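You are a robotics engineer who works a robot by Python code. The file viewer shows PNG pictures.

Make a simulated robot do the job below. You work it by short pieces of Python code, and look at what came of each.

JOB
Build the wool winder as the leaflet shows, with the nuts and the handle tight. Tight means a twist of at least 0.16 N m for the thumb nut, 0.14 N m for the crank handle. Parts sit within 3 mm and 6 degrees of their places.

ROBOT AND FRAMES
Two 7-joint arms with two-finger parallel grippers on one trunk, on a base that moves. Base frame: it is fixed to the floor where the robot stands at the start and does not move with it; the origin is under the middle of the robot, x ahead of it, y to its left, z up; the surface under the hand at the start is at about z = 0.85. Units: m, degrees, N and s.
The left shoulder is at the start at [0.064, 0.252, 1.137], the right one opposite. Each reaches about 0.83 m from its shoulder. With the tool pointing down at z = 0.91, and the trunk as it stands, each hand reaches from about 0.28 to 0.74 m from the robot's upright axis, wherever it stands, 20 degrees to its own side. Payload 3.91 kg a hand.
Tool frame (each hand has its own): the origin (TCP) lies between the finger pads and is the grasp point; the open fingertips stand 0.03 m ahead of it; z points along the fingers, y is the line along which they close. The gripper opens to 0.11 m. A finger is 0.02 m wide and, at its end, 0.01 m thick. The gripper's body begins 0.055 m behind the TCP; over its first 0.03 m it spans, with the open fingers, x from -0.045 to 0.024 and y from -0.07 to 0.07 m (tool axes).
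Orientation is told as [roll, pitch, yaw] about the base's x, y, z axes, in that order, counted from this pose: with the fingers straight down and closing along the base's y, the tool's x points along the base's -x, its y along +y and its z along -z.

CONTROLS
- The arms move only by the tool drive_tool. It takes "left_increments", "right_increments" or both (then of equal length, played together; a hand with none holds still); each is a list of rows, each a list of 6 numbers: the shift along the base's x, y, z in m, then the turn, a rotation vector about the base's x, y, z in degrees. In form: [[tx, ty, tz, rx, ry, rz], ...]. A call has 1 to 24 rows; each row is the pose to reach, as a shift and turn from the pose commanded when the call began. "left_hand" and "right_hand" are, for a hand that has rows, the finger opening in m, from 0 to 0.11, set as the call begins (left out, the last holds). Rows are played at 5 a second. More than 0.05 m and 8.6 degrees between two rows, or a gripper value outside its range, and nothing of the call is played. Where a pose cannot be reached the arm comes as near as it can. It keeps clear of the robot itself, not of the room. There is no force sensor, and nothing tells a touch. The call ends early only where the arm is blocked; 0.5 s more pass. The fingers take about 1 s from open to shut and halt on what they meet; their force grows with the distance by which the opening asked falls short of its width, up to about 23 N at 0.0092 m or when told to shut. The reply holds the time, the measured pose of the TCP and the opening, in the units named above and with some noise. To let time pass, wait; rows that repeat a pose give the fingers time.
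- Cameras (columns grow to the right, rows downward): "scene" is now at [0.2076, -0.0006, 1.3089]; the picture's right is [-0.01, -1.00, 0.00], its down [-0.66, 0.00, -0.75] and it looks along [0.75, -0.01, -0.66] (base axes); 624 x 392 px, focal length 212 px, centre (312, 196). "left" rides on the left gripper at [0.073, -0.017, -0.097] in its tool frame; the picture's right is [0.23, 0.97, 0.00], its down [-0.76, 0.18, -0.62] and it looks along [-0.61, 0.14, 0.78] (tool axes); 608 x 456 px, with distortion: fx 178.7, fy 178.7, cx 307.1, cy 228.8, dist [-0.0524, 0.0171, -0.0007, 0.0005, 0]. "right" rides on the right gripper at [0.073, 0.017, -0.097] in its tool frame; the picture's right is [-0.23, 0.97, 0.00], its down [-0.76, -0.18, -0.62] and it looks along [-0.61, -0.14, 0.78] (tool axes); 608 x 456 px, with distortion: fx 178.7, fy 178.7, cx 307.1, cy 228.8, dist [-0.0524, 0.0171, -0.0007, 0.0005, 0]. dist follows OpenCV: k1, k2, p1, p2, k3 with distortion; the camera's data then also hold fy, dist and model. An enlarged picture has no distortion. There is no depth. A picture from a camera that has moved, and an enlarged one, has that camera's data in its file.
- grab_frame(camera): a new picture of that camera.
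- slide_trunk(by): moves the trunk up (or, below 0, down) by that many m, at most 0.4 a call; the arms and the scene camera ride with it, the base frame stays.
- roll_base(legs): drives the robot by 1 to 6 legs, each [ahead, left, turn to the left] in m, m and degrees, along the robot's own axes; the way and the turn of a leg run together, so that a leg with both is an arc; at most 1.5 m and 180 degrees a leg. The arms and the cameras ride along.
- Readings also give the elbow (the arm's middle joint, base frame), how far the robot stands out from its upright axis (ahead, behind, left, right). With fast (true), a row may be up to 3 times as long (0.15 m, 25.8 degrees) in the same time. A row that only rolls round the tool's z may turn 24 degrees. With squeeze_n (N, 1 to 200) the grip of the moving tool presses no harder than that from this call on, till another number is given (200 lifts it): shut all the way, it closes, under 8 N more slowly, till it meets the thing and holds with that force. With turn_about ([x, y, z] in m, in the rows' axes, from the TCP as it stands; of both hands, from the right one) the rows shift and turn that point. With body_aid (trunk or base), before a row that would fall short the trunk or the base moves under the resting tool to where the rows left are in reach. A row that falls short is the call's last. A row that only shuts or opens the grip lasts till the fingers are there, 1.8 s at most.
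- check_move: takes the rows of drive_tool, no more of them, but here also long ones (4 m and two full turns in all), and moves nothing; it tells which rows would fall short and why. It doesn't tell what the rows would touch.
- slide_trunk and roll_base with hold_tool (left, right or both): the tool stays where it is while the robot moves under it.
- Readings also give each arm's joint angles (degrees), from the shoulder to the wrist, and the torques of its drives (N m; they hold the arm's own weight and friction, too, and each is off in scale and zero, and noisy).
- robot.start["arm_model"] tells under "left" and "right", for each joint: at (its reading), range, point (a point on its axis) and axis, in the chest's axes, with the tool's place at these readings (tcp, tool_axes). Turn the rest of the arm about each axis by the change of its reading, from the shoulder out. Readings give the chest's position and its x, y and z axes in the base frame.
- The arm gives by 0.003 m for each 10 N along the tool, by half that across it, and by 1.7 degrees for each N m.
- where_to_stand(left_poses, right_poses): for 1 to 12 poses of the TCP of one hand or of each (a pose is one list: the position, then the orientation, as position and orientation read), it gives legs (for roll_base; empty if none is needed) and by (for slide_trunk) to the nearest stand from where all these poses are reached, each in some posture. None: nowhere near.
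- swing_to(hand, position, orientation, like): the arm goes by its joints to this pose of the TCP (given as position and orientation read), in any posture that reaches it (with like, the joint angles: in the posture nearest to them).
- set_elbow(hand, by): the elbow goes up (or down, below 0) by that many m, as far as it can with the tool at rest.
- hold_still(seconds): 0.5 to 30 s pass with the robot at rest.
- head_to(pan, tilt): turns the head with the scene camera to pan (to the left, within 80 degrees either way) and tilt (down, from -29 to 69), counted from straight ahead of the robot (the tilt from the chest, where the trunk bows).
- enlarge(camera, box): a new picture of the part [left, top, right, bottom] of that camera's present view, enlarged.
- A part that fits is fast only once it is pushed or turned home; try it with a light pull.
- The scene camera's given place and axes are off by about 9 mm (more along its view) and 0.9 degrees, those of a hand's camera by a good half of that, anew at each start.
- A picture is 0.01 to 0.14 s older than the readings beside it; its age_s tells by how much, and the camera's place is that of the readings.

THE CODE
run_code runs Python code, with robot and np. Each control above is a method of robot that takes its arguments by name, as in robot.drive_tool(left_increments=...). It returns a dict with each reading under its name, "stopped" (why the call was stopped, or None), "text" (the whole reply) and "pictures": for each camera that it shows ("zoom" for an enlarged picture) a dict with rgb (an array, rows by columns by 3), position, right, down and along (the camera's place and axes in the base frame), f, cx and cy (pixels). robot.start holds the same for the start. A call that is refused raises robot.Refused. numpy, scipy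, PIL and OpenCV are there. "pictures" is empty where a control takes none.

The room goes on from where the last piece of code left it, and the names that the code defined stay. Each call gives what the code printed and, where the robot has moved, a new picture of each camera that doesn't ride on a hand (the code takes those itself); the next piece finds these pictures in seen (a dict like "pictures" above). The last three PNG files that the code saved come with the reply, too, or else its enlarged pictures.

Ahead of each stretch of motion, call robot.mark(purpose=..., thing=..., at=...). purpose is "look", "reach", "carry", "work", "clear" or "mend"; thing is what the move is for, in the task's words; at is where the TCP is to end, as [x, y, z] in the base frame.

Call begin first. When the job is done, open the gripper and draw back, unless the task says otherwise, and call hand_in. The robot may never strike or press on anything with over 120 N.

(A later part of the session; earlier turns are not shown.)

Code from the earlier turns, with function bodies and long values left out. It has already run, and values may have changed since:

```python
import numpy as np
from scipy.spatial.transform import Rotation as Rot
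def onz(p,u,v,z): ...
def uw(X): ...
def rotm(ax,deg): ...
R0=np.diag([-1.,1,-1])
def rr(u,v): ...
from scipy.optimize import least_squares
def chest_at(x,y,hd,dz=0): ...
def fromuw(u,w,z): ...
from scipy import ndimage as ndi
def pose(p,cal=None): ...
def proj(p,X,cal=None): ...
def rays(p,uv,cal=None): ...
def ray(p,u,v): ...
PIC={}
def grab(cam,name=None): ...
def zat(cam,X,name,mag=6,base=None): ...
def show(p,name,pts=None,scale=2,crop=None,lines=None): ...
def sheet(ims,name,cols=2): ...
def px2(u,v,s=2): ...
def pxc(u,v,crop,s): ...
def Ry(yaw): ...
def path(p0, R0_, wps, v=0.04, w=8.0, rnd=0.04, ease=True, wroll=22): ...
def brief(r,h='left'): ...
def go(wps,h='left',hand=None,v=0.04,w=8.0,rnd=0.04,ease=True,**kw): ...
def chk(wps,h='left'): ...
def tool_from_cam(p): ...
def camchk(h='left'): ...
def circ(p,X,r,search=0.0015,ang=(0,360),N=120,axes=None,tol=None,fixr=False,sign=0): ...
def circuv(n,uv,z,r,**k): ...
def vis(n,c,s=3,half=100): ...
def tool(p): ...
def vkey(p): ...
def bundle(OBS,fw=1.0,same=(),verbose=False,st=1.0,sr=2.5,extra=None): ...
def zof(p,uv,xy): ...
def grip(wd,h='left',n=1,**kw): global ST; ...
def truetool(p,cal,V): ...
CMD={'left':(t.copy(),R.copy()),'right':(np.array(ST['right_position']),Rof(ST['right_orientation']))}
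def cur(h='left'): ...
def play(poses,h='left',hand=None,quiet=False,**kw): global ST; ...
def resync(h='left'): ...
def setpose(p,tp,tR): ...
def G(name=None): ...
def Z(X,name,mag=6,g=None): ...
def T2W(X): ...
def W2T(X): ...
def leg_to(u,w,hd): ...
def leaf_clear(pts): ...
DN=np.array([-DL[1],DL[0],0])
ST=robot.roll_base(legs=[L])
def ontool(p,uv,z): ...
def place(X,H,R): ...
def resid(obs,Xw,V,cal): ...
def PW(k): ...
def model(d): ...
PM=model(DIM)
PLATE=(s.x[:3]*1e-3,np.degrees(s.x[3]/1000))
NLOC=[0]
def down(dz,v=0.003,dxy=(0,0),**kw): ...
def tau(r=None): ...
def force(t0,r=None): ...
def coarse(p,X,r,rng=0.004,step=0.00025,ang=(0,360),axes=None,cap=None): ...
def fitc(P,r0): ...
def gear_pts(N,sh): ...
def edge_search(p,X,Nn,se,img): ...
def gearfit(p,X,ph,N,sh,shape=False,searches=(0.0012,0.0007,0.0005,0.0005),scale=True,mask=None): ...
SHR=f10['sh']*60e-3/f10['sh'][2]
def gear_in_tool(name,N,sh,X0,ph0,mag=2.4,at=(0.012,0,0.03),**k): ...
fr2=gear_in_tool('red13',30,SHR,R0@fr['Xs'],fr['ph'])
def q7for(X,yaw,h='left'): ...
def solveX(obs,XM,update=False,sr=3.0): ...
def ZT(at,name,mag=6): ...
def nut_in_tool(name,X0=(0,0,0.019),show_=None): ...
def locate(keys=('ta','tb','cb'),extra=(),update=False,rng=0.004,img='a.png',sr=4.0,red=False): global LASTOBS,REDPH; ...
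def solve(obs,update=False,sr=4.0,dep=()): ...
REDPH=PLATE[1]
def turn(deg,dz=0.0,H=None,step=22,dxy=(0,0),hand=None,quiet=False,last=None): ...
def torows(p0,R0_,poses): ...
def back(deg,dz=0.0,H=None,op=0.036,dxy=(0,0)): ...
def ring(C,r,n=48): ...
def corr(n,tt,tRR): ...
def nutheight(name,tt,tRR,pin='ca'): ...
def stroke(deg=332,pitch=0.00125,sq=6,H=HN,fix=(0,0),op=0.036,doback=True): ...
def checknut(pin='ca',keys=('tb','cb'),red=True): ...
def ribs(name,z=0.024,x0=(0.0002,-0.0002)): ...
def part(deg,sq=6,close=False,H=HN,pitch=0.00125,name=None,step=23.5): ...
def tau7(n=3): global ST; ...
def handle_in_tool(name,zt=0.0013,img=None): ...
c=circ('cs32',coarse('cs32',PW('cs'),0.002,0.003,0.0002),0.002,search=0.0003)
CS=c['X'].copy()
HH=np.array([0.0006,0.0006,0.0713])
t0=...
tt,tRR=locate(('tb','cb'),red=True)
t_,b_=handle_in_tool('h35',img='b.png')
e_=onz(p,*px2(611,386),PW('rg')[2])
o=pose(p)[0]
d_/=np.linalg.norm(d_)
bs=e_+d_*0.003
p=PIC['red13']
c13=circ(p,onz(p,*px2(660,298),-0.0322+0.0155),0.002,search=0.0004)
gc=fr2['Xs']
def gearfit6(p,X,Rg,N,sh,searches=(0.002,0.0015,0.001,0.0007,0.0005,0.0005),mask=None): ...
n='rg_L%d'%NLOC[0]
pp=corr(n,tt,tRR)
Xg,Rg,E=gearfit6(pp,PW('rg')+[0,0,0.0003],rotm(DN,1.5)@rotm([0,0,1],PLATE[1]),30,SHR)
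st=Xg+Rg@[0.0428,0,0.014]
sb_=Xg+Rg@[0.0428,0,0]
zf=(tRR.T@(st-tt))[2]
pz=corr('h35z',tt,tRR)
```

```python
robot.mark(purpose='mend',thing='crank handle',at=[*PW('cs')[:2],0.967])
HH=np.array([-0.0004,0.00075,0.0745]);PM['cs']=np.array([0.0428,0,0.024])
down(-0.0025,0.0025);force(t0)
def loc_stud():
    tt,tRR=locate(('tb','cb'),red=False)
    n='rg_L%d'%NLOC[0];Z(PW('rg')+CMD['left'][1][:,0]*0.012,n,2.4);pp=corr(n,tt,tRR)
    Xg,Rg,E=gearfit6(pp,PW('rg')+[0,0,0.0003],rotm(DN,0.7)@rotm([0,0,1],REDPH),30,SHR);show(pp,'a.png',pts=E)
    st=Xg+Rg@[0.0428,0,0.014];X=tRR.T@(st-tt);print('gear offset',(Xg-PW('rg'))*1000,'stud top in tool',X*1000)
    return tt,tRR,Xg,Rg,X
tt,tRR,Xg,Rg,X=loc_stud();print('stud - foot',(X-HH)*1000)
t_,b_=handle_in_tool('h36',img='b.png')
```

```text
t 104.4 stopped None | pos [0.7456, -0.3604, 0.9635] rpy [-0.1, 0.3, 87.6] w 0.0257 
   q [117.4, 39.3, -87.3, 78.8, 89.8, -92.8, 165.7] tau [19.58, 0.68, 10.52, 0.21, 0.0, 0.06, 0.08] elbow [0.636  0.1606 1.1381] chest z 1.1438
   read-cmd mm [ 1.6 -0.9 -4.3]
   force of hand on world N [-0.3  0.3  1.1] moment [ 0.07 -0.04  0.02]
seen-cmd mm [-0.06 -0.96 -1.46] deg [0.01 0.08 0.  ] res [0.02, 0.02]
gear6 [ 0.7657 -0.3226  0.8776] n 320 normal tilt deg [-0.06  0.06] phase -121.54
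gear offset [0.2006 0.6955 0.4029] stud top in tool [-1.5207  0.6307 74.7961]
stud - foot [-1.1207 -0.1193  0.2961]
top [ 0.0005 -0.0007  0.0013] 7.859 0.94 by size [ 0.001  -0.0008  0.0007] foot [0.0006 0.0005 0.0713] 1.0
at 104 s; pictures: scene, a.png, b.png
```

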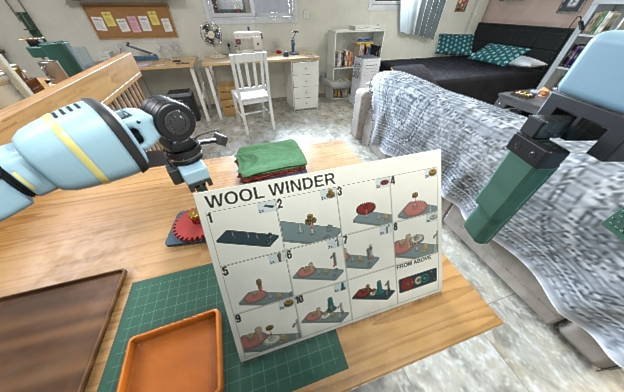

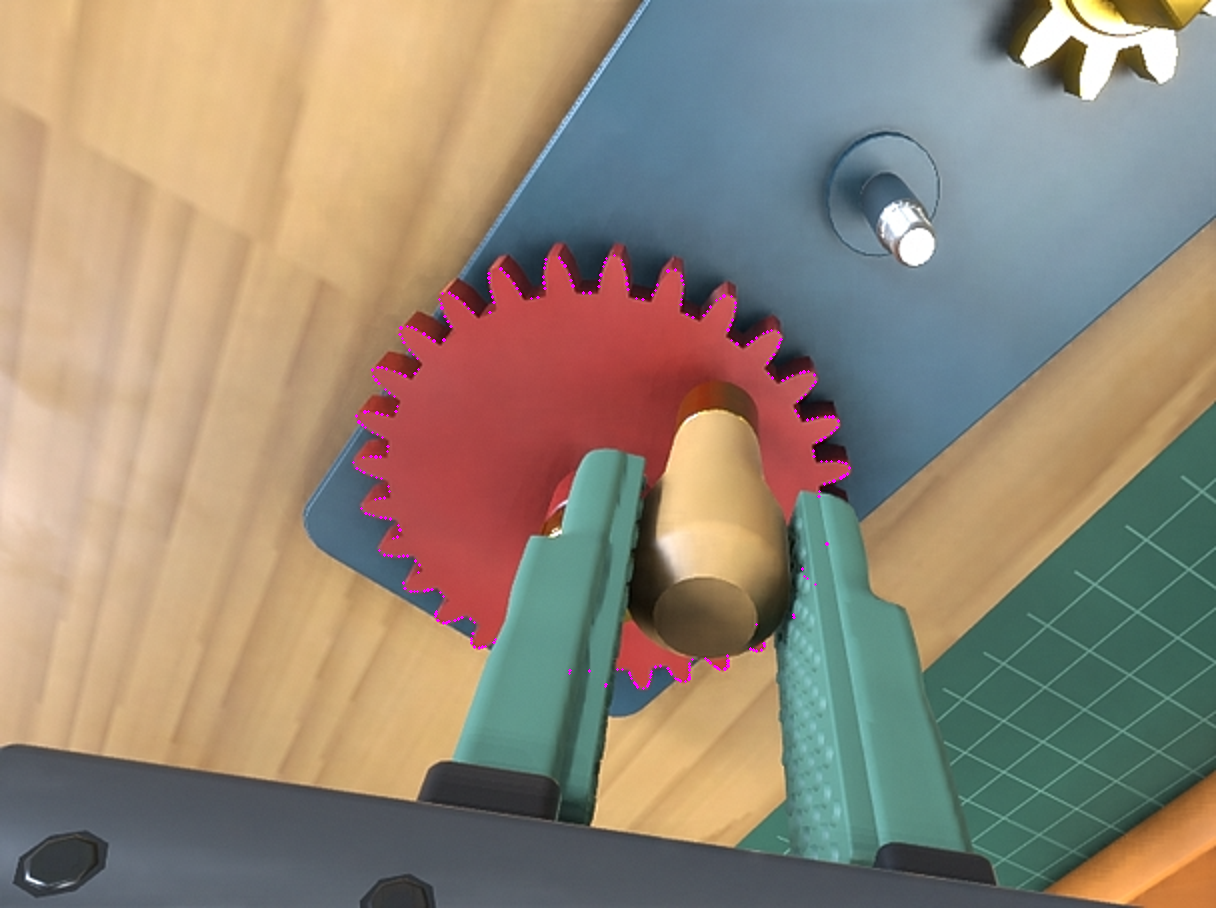

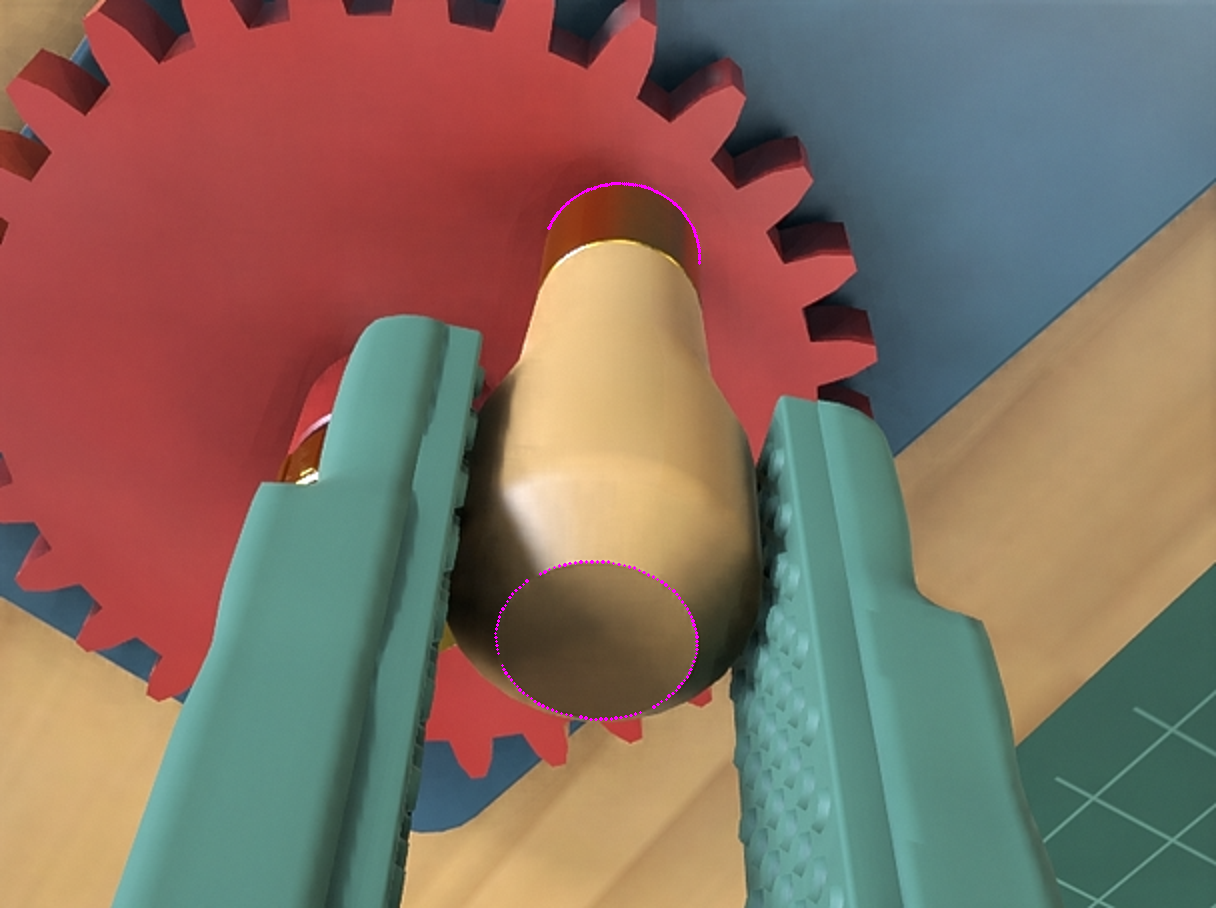

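```python
robot.mark(purpose='carry',thing='crank handle',at=[*PW('cs')[:2],0.955])
t0=tau();p,R=cur();d_=R@np.array([-0.0009,-0.0001,0])
play([(p+d_+[0,0,-z],R) for z in [0.0,0.001,0.0025,0.004]]);force(t0)
tt,tRR,Xg,Rg,X=loc_stud();print('stud - foot',(X-HH)*1000)
```

```text
t 105.4 stopped None | pos [0.7448, -0.3584, 0.9609] rpy [0.0, 0.3, 87.6] w 0.0257 
   q [116.9, 39.5, -87.3, 79.1, 89.6, -92.5, 165.8] tau [18.99, 0.25, 10.11, -0.21, 0.0, 0.06, -0.01] elbow [0.6365 0.1626 1.1403] chest z 1.1438
   read-cmd mm [ 0.6  0.2 -2.9]
   force of hand on world N [ 1.1 -1.  -1.2] moment [ 0.16  0.19 -0.09]
seen-cmd mm [-0.24 -0.31 -0.77] deg [-0.    0.06 -0.  ] res [0.01, 0.02]
gear6 [ 0.7658 -0.3226  0.8778] n 317 normal tilt deg [-0.07  0.09] phase -121.85
gear offset [0.3254 0.644  0.6263] stud top in tool [-0.0724  0.6443 71.2472]
stud - foot [ 0.3276 -0.1057 -3.2528]
at 105 s; pictures: scene, a.png
```

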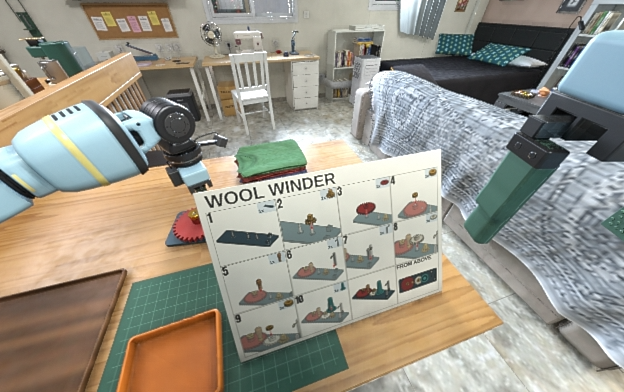

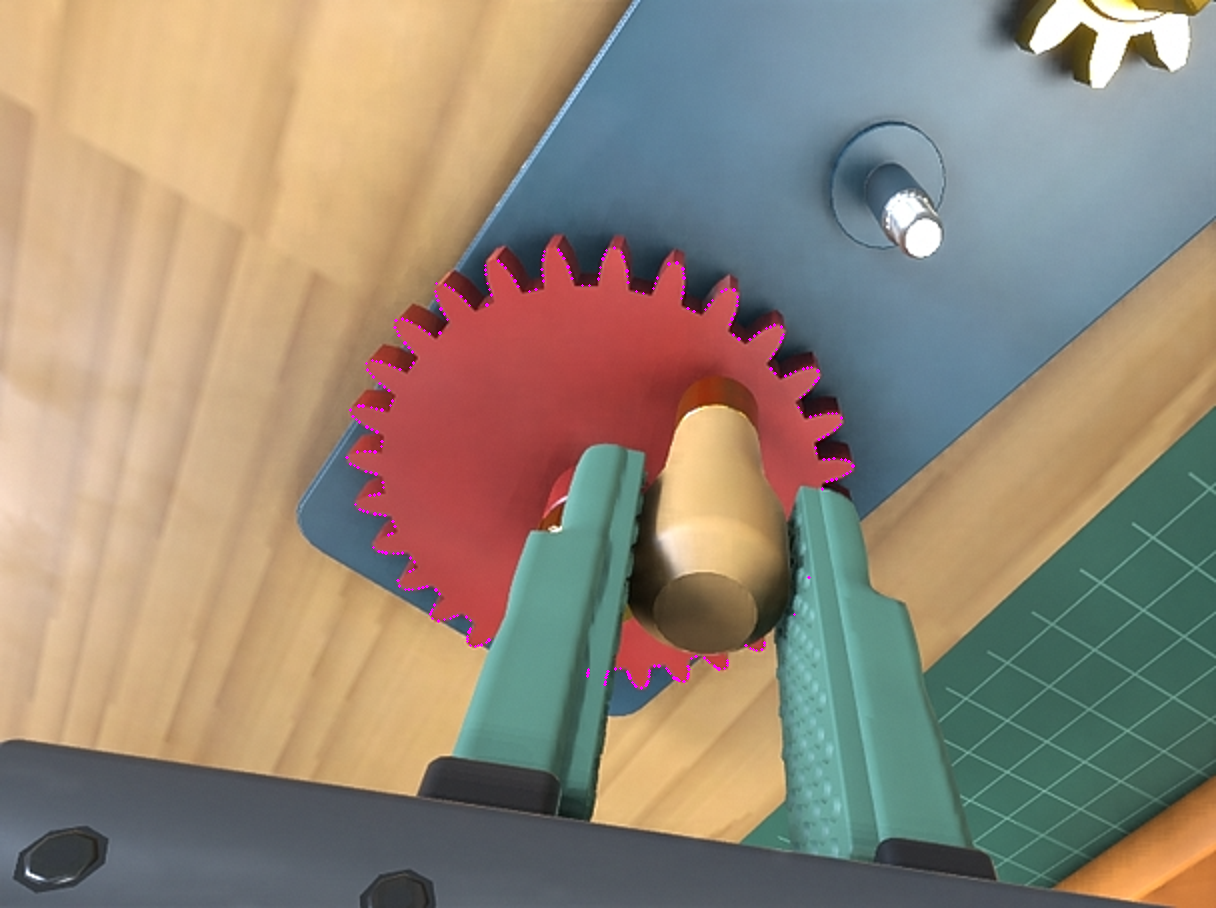

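```python
down(0.0055,0.002);force(t0)
tt,tRR,Xg,Rg,X=loc_stud();print('stud - foot',(X-HH)*1000)
t_,b_=handle_in_tool('h37',img='b.png')
```

```text
t 106.3 stopped None | pos [0.7447, -0.3594, 0.9551] rpy [-0.1, 0.3, 87.6] w 0.0257 
   q [116.4, 39.5, -87.4, 79.2, 89.2, -92.0, 165.8] tau [18.32, 0.97, 9.47, 0.06, -0.08, -0.01, 0.1] elbow [0.6367 0.1608 1.132 ] chest z 1.1438
   read-cmd mm [ 0.5 -0.8 -3.2]
   force of hand on world N [ 0.3  0.4 -2.6] moment [ 0.01 -0.01  0.02]
seen-cmd mm [-0.42 -0.4  -0.93] deg [ 0.02  0.05 -0.  ] res [0.01, 0.01]
gear6 [ 0.7657 -0.3225  0.8777] n 322 normal tilt deg [0.12 0.14] phase -121.99
gear offset [0.2248 0.7706 0.5077] stud top in tool [-0.3204  0.6263 65.5941]
stud - foot [ 0.0796 -0.1237 -8.9059]
top [ 0.0005 -0.0007  0.0013] 7.842 0.97 by size [ 0.0008 -0.0008  0.0009] foot [0.0008 0.0005 0.0713] 0.96
at 106 s; pictures: scene, a.png, b.png
```

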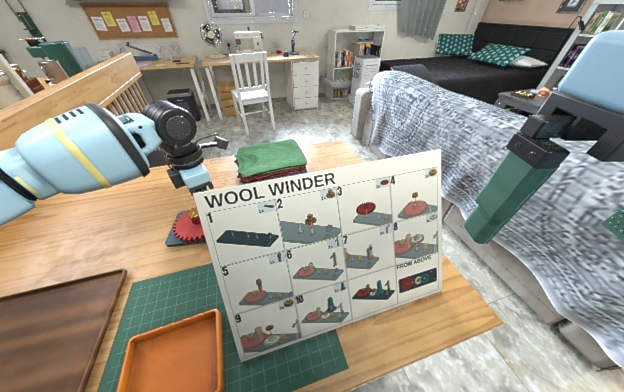

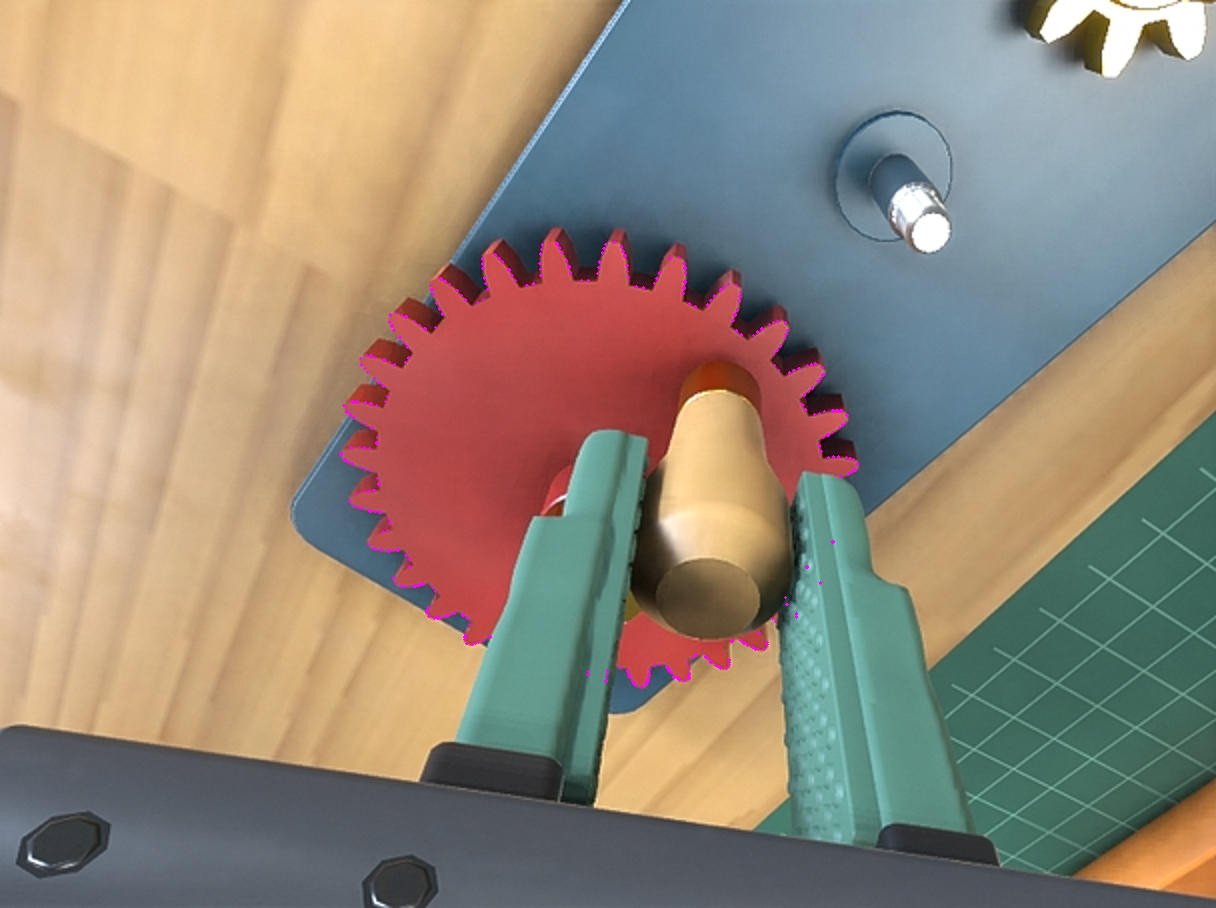

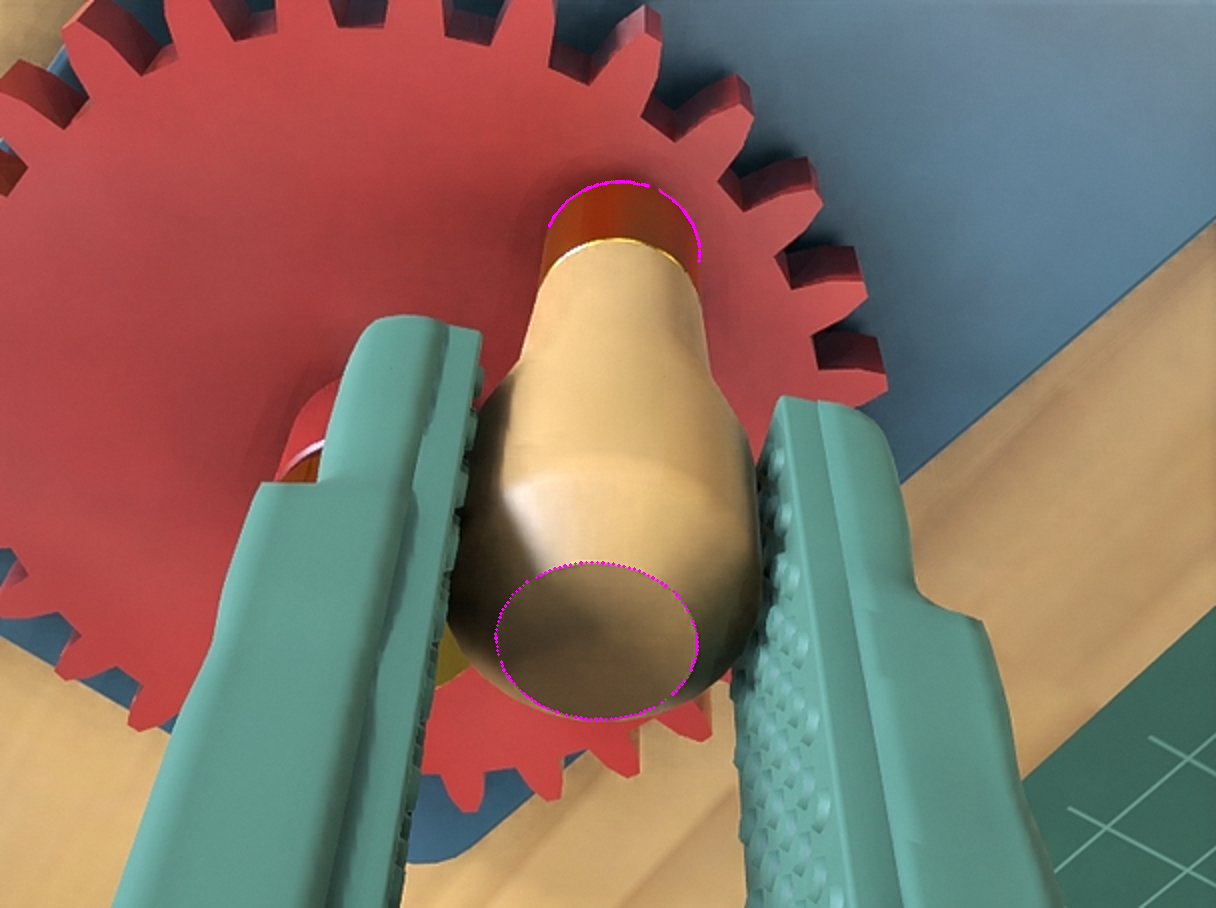

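```python
down(0.0015,0.0015);force(t0)
tt,tRR,Xg,Rg,X=loc_stud();print('stud - foot',(X-HH)*1000)
robot.mark(purpose='work',thing='crank handle',at=[*PW('cs')[:2],0.951])
HH2=np.array([-0.0003,0.0,0.05])
play(turn(-180,0.0002,HH2));force(t0)
def loc_gear():
    NLOC[0]+=1;n='rg_L%d'%NLOC[0];Z(PW('rg')+CMD['left'][1][:,0]*0.012,n,2.2);pp=PIC[n]
    f=gearfit(pp,PW('rg'),REDPH,30,SHR,searches=(0.003,0.002,0.001))
    Xg,Rg,E=gearfit6(pp,f['Xs'],rotm([0,0,1],f['ph']),30,SHR);show(pp,'a.png',pts=E)
    X=W2T(Xg+Rg@[0.0428,0,0.014]);print('gear offset',(Xg-PW('rg'))*1000,'stud top in tool',X*1000);return Xg,Rg,X
Xg,Rg,X=loc_gear()
t_,b_=handle_in_tool('h38',img='b.png')
```

```text
t 106.8 stopped None | pos [0.7443, -0.3597, 0.9547] rpy [-0.2, 0.3, 87.6] w 0.0257 
   q [116.3, 39.4, -87.4, 79.2, 89.1, -91.9, 165.9] tau [17.08, 0.66, 8.64, -0.08, -0.13, 0.01, 0.09] elbow [0.6358 0.1645 1.1322] chest z 1.1439
   read-cmd mm [ 0.1 -1.1 -2.1]
   force of hand on world N [ 0.7 -0.2 -5.1] moment [0.11 0.01 0.01]
seen-cmd mm [-0.72 -0.85  0.3 ] deg [ 0.02 -0.03 -0.  ] res [0.01, 0.01]
gear6 [ 0.7656 -0.3226  0.8779] n 326 normal tilt deg [0.75 0.1 ] phase -121.94
gear offset [0.1395 0.644  0.7188] stud top in tool [-0.6147  0.3394 64.8944]
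stud - foot [-0.2147 -0.4106 -9.6056]
t 109.1 stopped None | pos [0.7454, -0.36, 0.9545] rpy [0.0, 0.1, -92.2] w 0.0257 
   q [116.0, 39.4, -87.7, 79.0, 89.1, -91.8, -13.9] tau [17.78, 0.88, 9.25, -0.05, -0.29, 0.55, -0.03] elbow [0.6358 0.1624 1.1364] chest z 1.146
   read-cmd mm [ 1.3 -1.8 -2.1]
   force of hand on world N [ 2.  -1.2 -4.7] moment [-0.15 -0.01 -0.11]
gear [ 0.7678 -0.3224  0.8771] phase -122.33 scale 1.0085 n 349 of 450 rms 0.101 scaled [ 0.7675 -0.322   0.8786] 
gear6 [ 0.7674 -0.3221  0.8786] n 392 normal tilt deg [-0.54 -0.52] phase -122.24
gear offset [1.9477 1.1948 1.42  ] stud top in tool [-0.3368  0.2861 64.5965]
top [ 0.0004 -0.0006  0.0013] 7.844 0.86 by size [ 0.0007 -0.0006  0.0009] foot [0.0007 0.0001 0.0713] 1.0
at 109 s; pictures: scene, a.png, b.png
```

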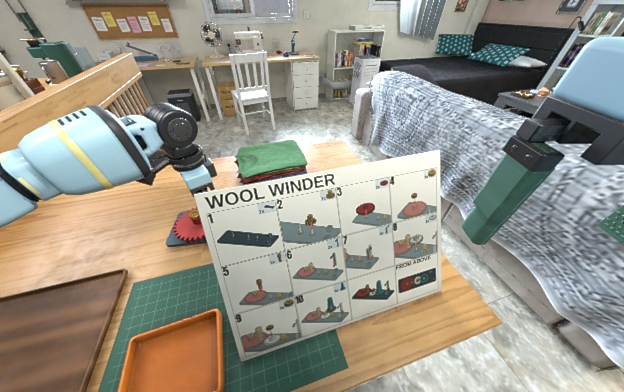

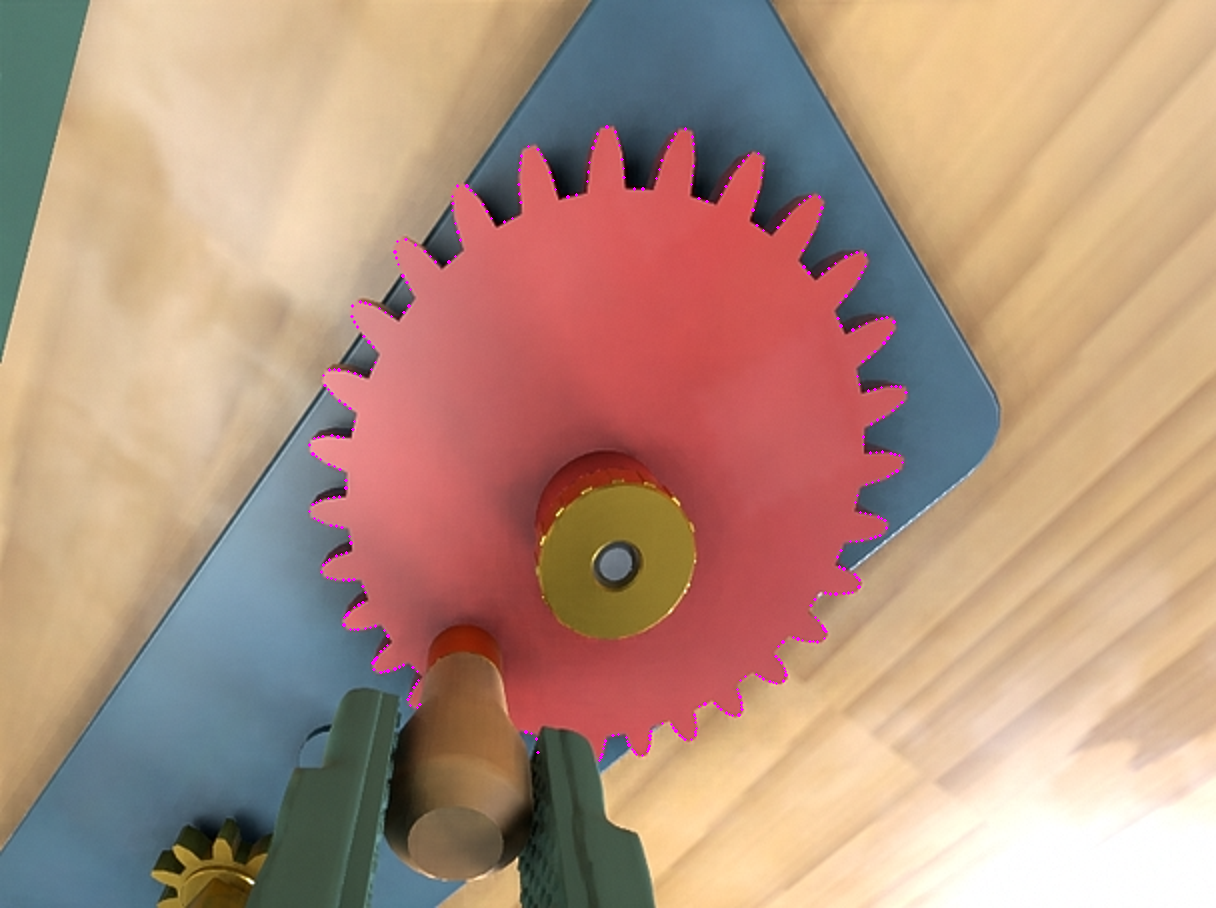

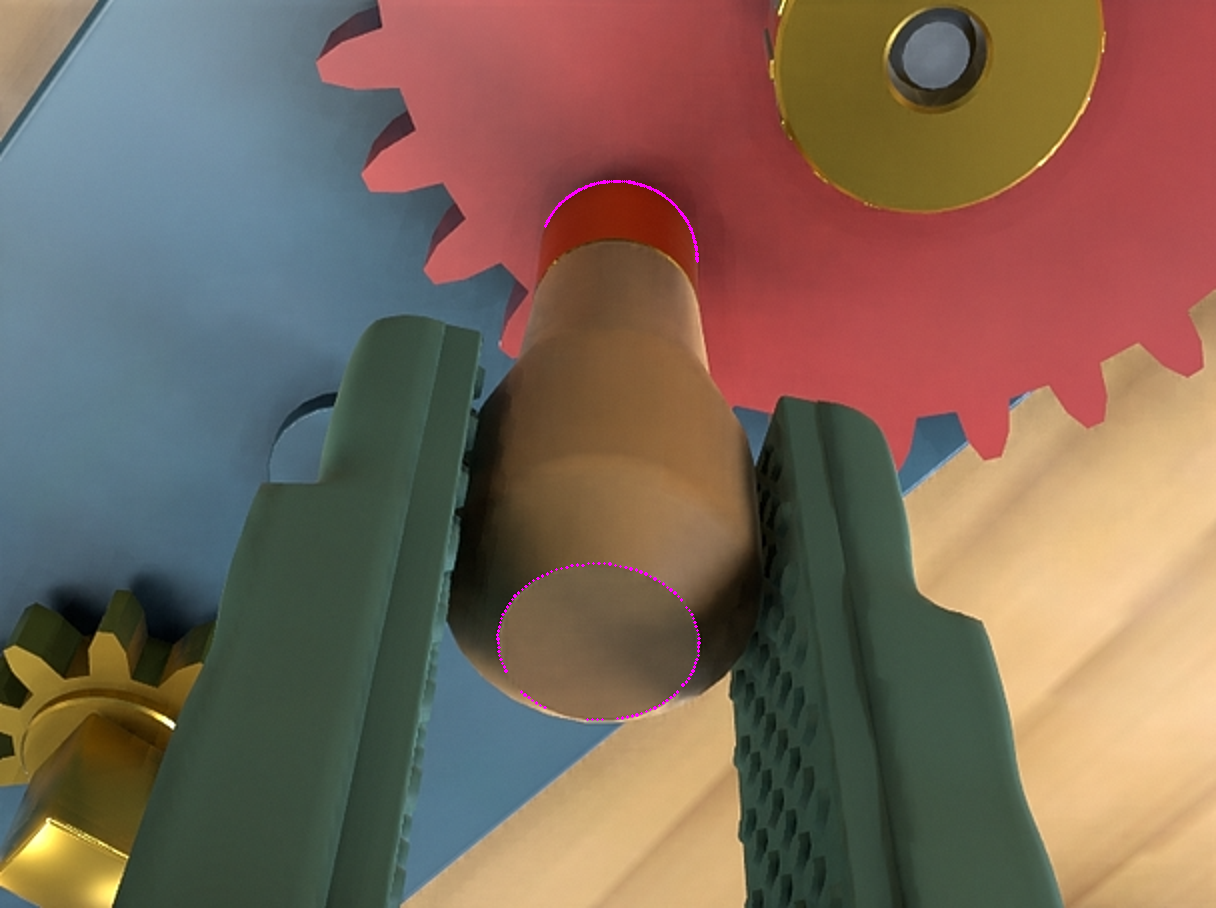

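```python
play(turn(-152,0.0004-0.0012,HH2,dxy=(-0.0002,0.0001)));force(t0)
HH2=np.array([0.0,-0.0002,0.05])
back(332,0.0,HH2,op=0.034);t0=tau()
def checkhandle():
    global REDPH
    tt,tRR,Xg,Rg,X=loc_stud();REDPH=np.degrees(np.arctan2(Rg[1,0],Rg[0,0]))
    NLOC[0]+=1;n='hc%d'%NLOC[0];t_,b_=handle_in_tool(n,img='b.png')
    ax=Xg+Rg@[0.0428,0,0.0];p=corr(n,tt,tRR);z,e=zof(p,b_['uv'],ax)
    top=tRR.T@(ax+Rg[:,2]*0.055-tt)
    print('foot edge above disc mm %.2f (miss %.2f)'%((z-ax[2])*1000,e*1000),'axis at grip in tool',top*1000,'red rel. plate',round(REDPH-PLATE[1],2));return z-ax[2],top
h,top=checkhandle()
```

```text
t 111.0 stopped None | pos [0.7451, -0.3605, 0.9546] rpy [-0.1, 0.1, 115.9] w 0.0257 
   q [116.1, 39.4, -88.2, 79.3, 89.1, -91.3, -165.6] tau [18.85, 0.94, 10.66, 0.05, -0.15, 0.43, -0.02] elbow [0.6347 0.1644 1.1378] chest z 1.1479
   read-cmd mm [ 1.1 -2.1 -2.8]
   force of hand on world N [ 1.4 -0.7 -1.4] moment [-0.19  0.04 -0.1 ]
t 115.1 stopped None | pos [0.7451, -0.3592, 0.9541] rpy [-0.1, -0.1, 88.0] w 0.0344 
   q [116.6, 39.3, -88.5, 78.9, 89.5, -91.4, 166.2] tau [19.02, 0.4, 10.3, 0.31, 0.02, 0.04, -0.03] elbow [0.6331 0.1616 1.1352] chest z 1.1462
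   read-cmd mm [ 1.  -0.9 -3.3]
seen-cmd mm [ 0.46 -0.8  -1.68] deg [ 0.17 -0.04  0.  ] res [0.03, 0.04]
gear6 [ 0.7666 -0.3233  0.8776] n 320 normal tilt deg [-0.02  0.18] phase -123.43
gear offset [ 1.104  -0.0298  0.4159] stud top in tool [-0.0678  1.5828 64.0748]
top [0.0009 0.0014 0.0013] 7.828 0.96 by size [0.0011 0.0014 0.0011] foot [0.0012 0.0015 0.0713] 0.92
foot edge above disc mm 4.07 (miss 0.19) axis at grip in tool [-0.2238  1.5942 23.0751] red rel. plate -2.4
at 115 s; pictures: scene, a.png, b.png
```

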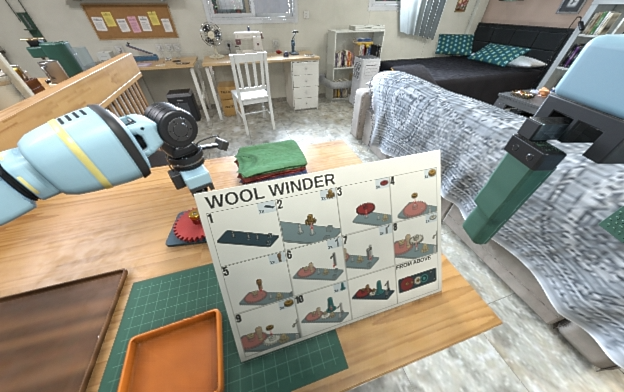

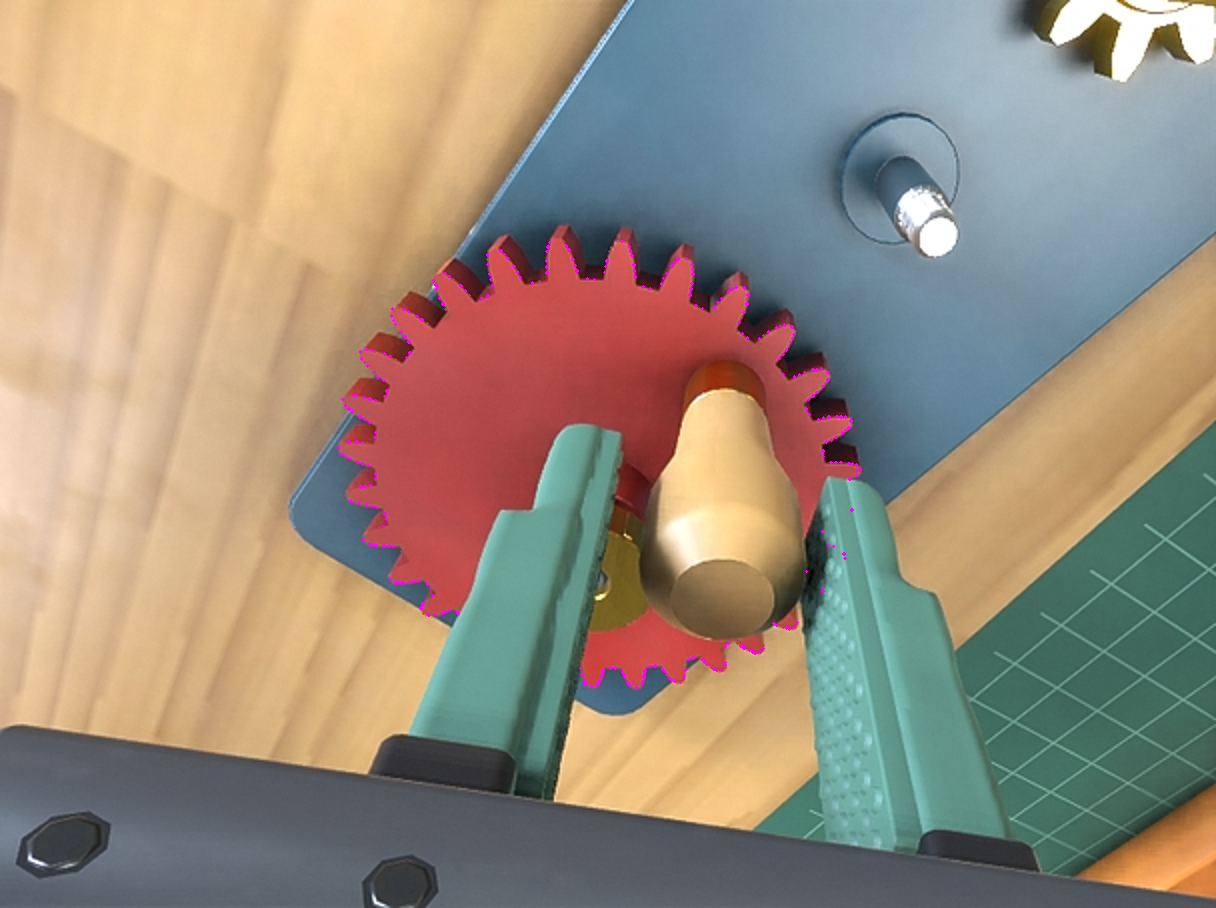

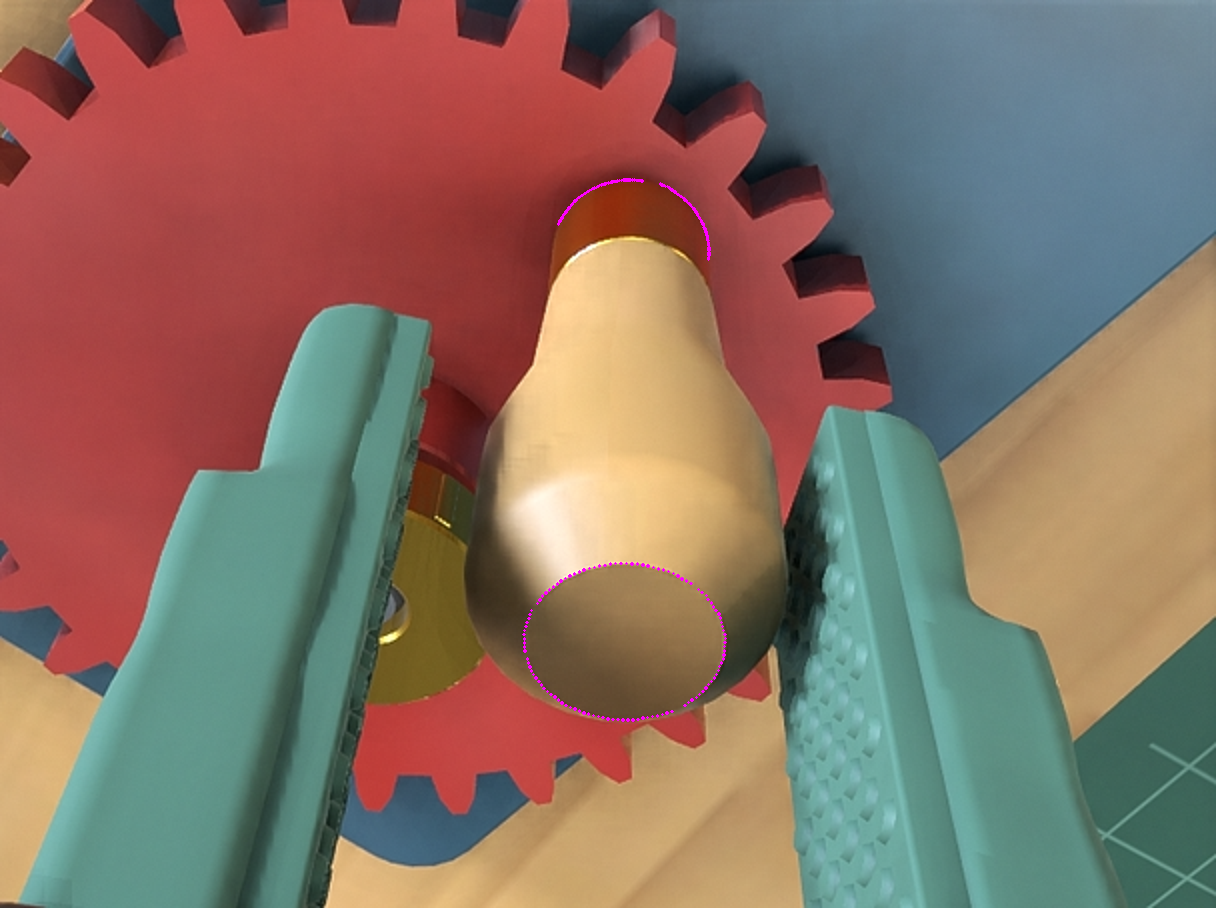

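```python
def hstroke(top,deg=332):
    p,R=cur();d_=R@np.array([top[0]+0.0002,top[1]+0.0002,0])
    if np.linalg.norm(d_)>0.0007: play([(p+d_*0.9,R)],quiet=True)
    play([cur()]+turn(-deg,0.001*deg/360,HH2,step=23.5),hand=0.0,squeeze_n=6,quiet=True)
    print('end of stroke: w',ST['left_width'],'q7',ST['left_joint angles'][6],'tau',ST['left_joint torques']);force(t0)
    return tau()[6]
for i in range(3):
    h0=h;t7=hstroke(top)
    if t7<-0.1: break
    play([cur()]+turn(332,0,HH2,step=23.5),hand=0.034,quiet=True)
    h,top=checkhandle()
    if h0-h<0.0004: break
```

```text
end of stroke: w 0.0262 q7 -165.3 tau [17.33, 1.31, 9.38, -0.11, -0.18, 0.03, 0.1]
   force of hand on world N [ 1.   0.8 -3.1] moment [-0.1  -0.    0.13]
seen-cmd mm [-0.22  0.1  -1.97] deg [ 0.13  0.05 -0.  ] res [0.02, 0.03]
gear6 [ 0.7664 -0.3235  0.8771] n 319 normal tilt deg [-0.14  0.13] phase -125.84
gear offset [ 0.98   -0.2078 -0.0549] stud top in tool [-0.0022  0.8345 63.4218]
top [0.0012 0.0009 0.0013] 7.81 0.93 by size [0.0012 0.0009 0.0013] foot [-0.0048  0.002   0.0713] 0.76
foot edge above disc mm 16.12 (miss 0.19) axis at grip in tool [-0.0812  0.9841 22.4222] red rel. plate -4.81
at 124 s; pictures: scene, a.png, b.png
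```

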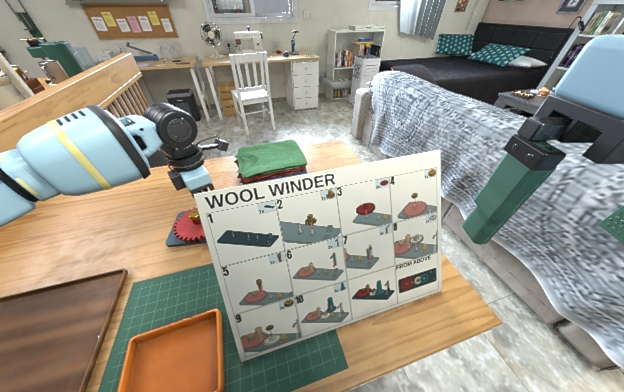

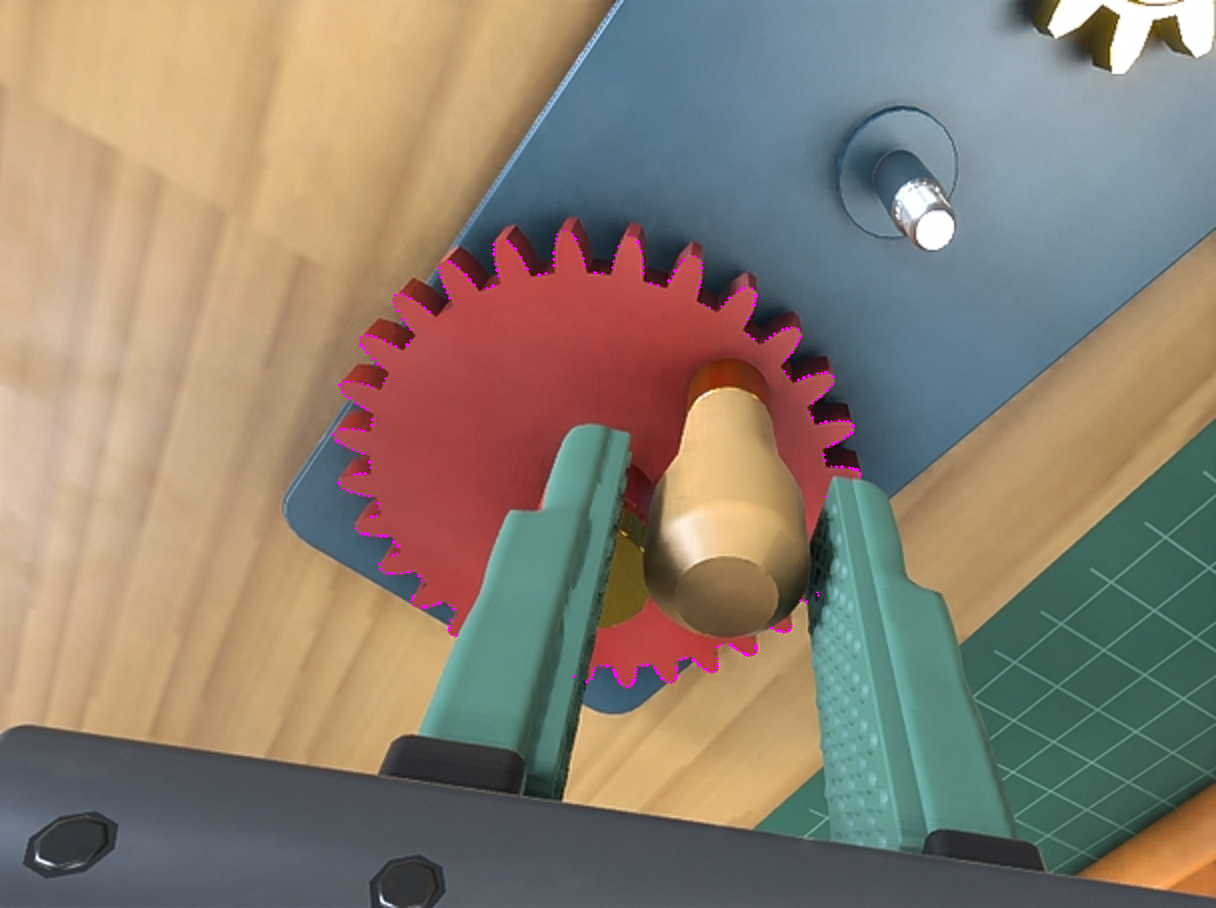

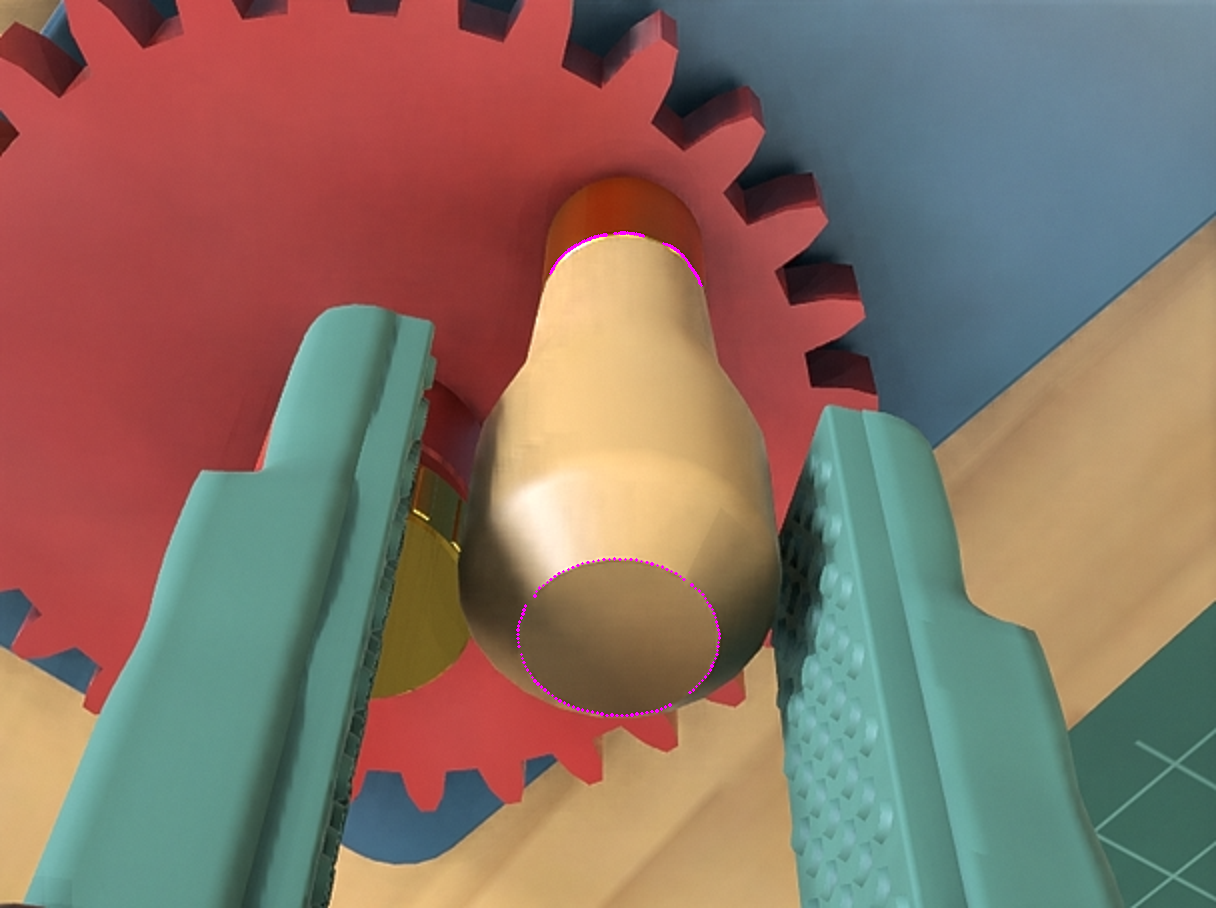

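```python
def checkhandle():
    global REDPH
    tt,tRR,Xg,Rg,X=loc_stud();REDPH=np.degrees(np.arctan2(Rg[1,0],Rg[0,0]))
    NLOC[0]+=1;n='hc%d'%NLOC[0];p0=ZT([0,0,0.03],n,4.5);t=circ(p0,coarse(p0,R0@np.array([0,0,0.0013]),0.0078,0.004),0.0078,search=0.0005);show(p0,'b.png',pts=t['pts'])
    ax=Xg+Rg@[0.0428,0,0.0];p=corr(n,tt,tRR);o,d=ray(p,*t['uv'])
    s_=np.linalg.lstsq(np.c_[Rg[:,2],-d],o-ax,rcond=None)[0][0]
    dep=np.linalg.norm(t['X']-pose(p0)[0])*0.00795/t['r'];s2=(o+d*dep-ax)@Rg[:,2]
    top=tRR.T@(ax+Rg[:,2]*0.055-tt)
    print('top above disc mm: by axis %.2f, by size %.2f'%(s_*1000,s2*1000),'axis at grip in tool',top*1000,'red rel. plate',round(REDPH-PLATE[1],2));return s2,top
h,top=checkhandle()
def hstroke(deg=332):
    k=np.clip(-np.radians(REDPH-PLATE[1])*0.0428*0.7,-0.002,0.002)
    play([cur()]+turn(-deg,0.001*deg/360,HH2,step=23.5,dxy=DN[:2]*k),hand=0.0,squeeze_n=6,quiet=True)
    print('end of stroke: w',ST['left_width'],'q7',ST['left_joint angles'][6],'tau',ST['left_joint torques']);force(t0)
    return tau()[6]
for i in range(2):
    h0=h;t7=hstroke()
    if t7<-0.1: break
    play([cur()]+turn(332,0,HH2,step=23.5),hand=0.035,quiet=True)
    h,top=checkhandle()
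    if h0-h<0.0004: break
```

```text
seen-cmd mm [-0.22  0.1  -1.97] deg [ 0.13  0.05 -0.  ] res [0.02, 0.03]
gear6 [ 0.7664 -0.3235  0.8771] n 319 normal tilt deg [-0.14  0.13] phase -125.84
gear offset [ 0.9807 -0.2118 -0.0511] stud top in tool [ 0.0013  0.8335 63.4157]
top above disc mm: by axis 74.41, by size 74.37 axis at grip in tool [-0.0801  0.9835 22.4161] red rel. plate -4.81
end of stroke: w 0.026 q7 -165.9 tau [19.76, 0.56, 11.08, -0.12, -0.01, 0.29, 0.06]
   force of hand on world N [ 1.2 -0.8  1.3] moment [-0.08  0.14  0.09]
seen-cmd mm [-1.11 -0.   -0.94] deg [ 0.13 -0.01 -0.01] res [0.02, 0.03]
gear6 [ 0.7654 -0.3231  0.8777] n 95 normal tilt deg [0.42 0.01] phase -126.8
gear offset [-0.0202  0.167   0.5399] stud top in tool [-1.8147  3.2276 62.753 ]
top above disc mm: by axis 69.78, by size 73.37 axis at grip in tool [-1.8301  2.9369 21.754 ] red rel. plate -5.77
end of stroke: w 0.0259 q7 -166.2 tau [18.61, 1.01, 10.3, 0.14, -0.14, 0.1, -0.01]
   force of hand on world N [ 0.7  0.5 -0.6] moment [-0.12 -0.03  0.02]
seen-cmd mm [-1.15  0.21  0.01] deg [ 0.11 -0.06 -0.01] res [0.02, 0.03]
gear6 [ 0.7657 -0.3229  0.8758] n 58 normal tilt deg [-0.74 -0.61] phase -126.27
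gear offset [ 0.1992  0.3514 -1.3561] stud top in tool [-2.4001  4.7209 65.5705]
top above disc mm: by axis 72.10, by size 76.16 axis at grip in tool [-1.9277  5.2139 24.5762] red rel. plate -5.24
at 141 s; pictures: scene, a.png, b.png
```

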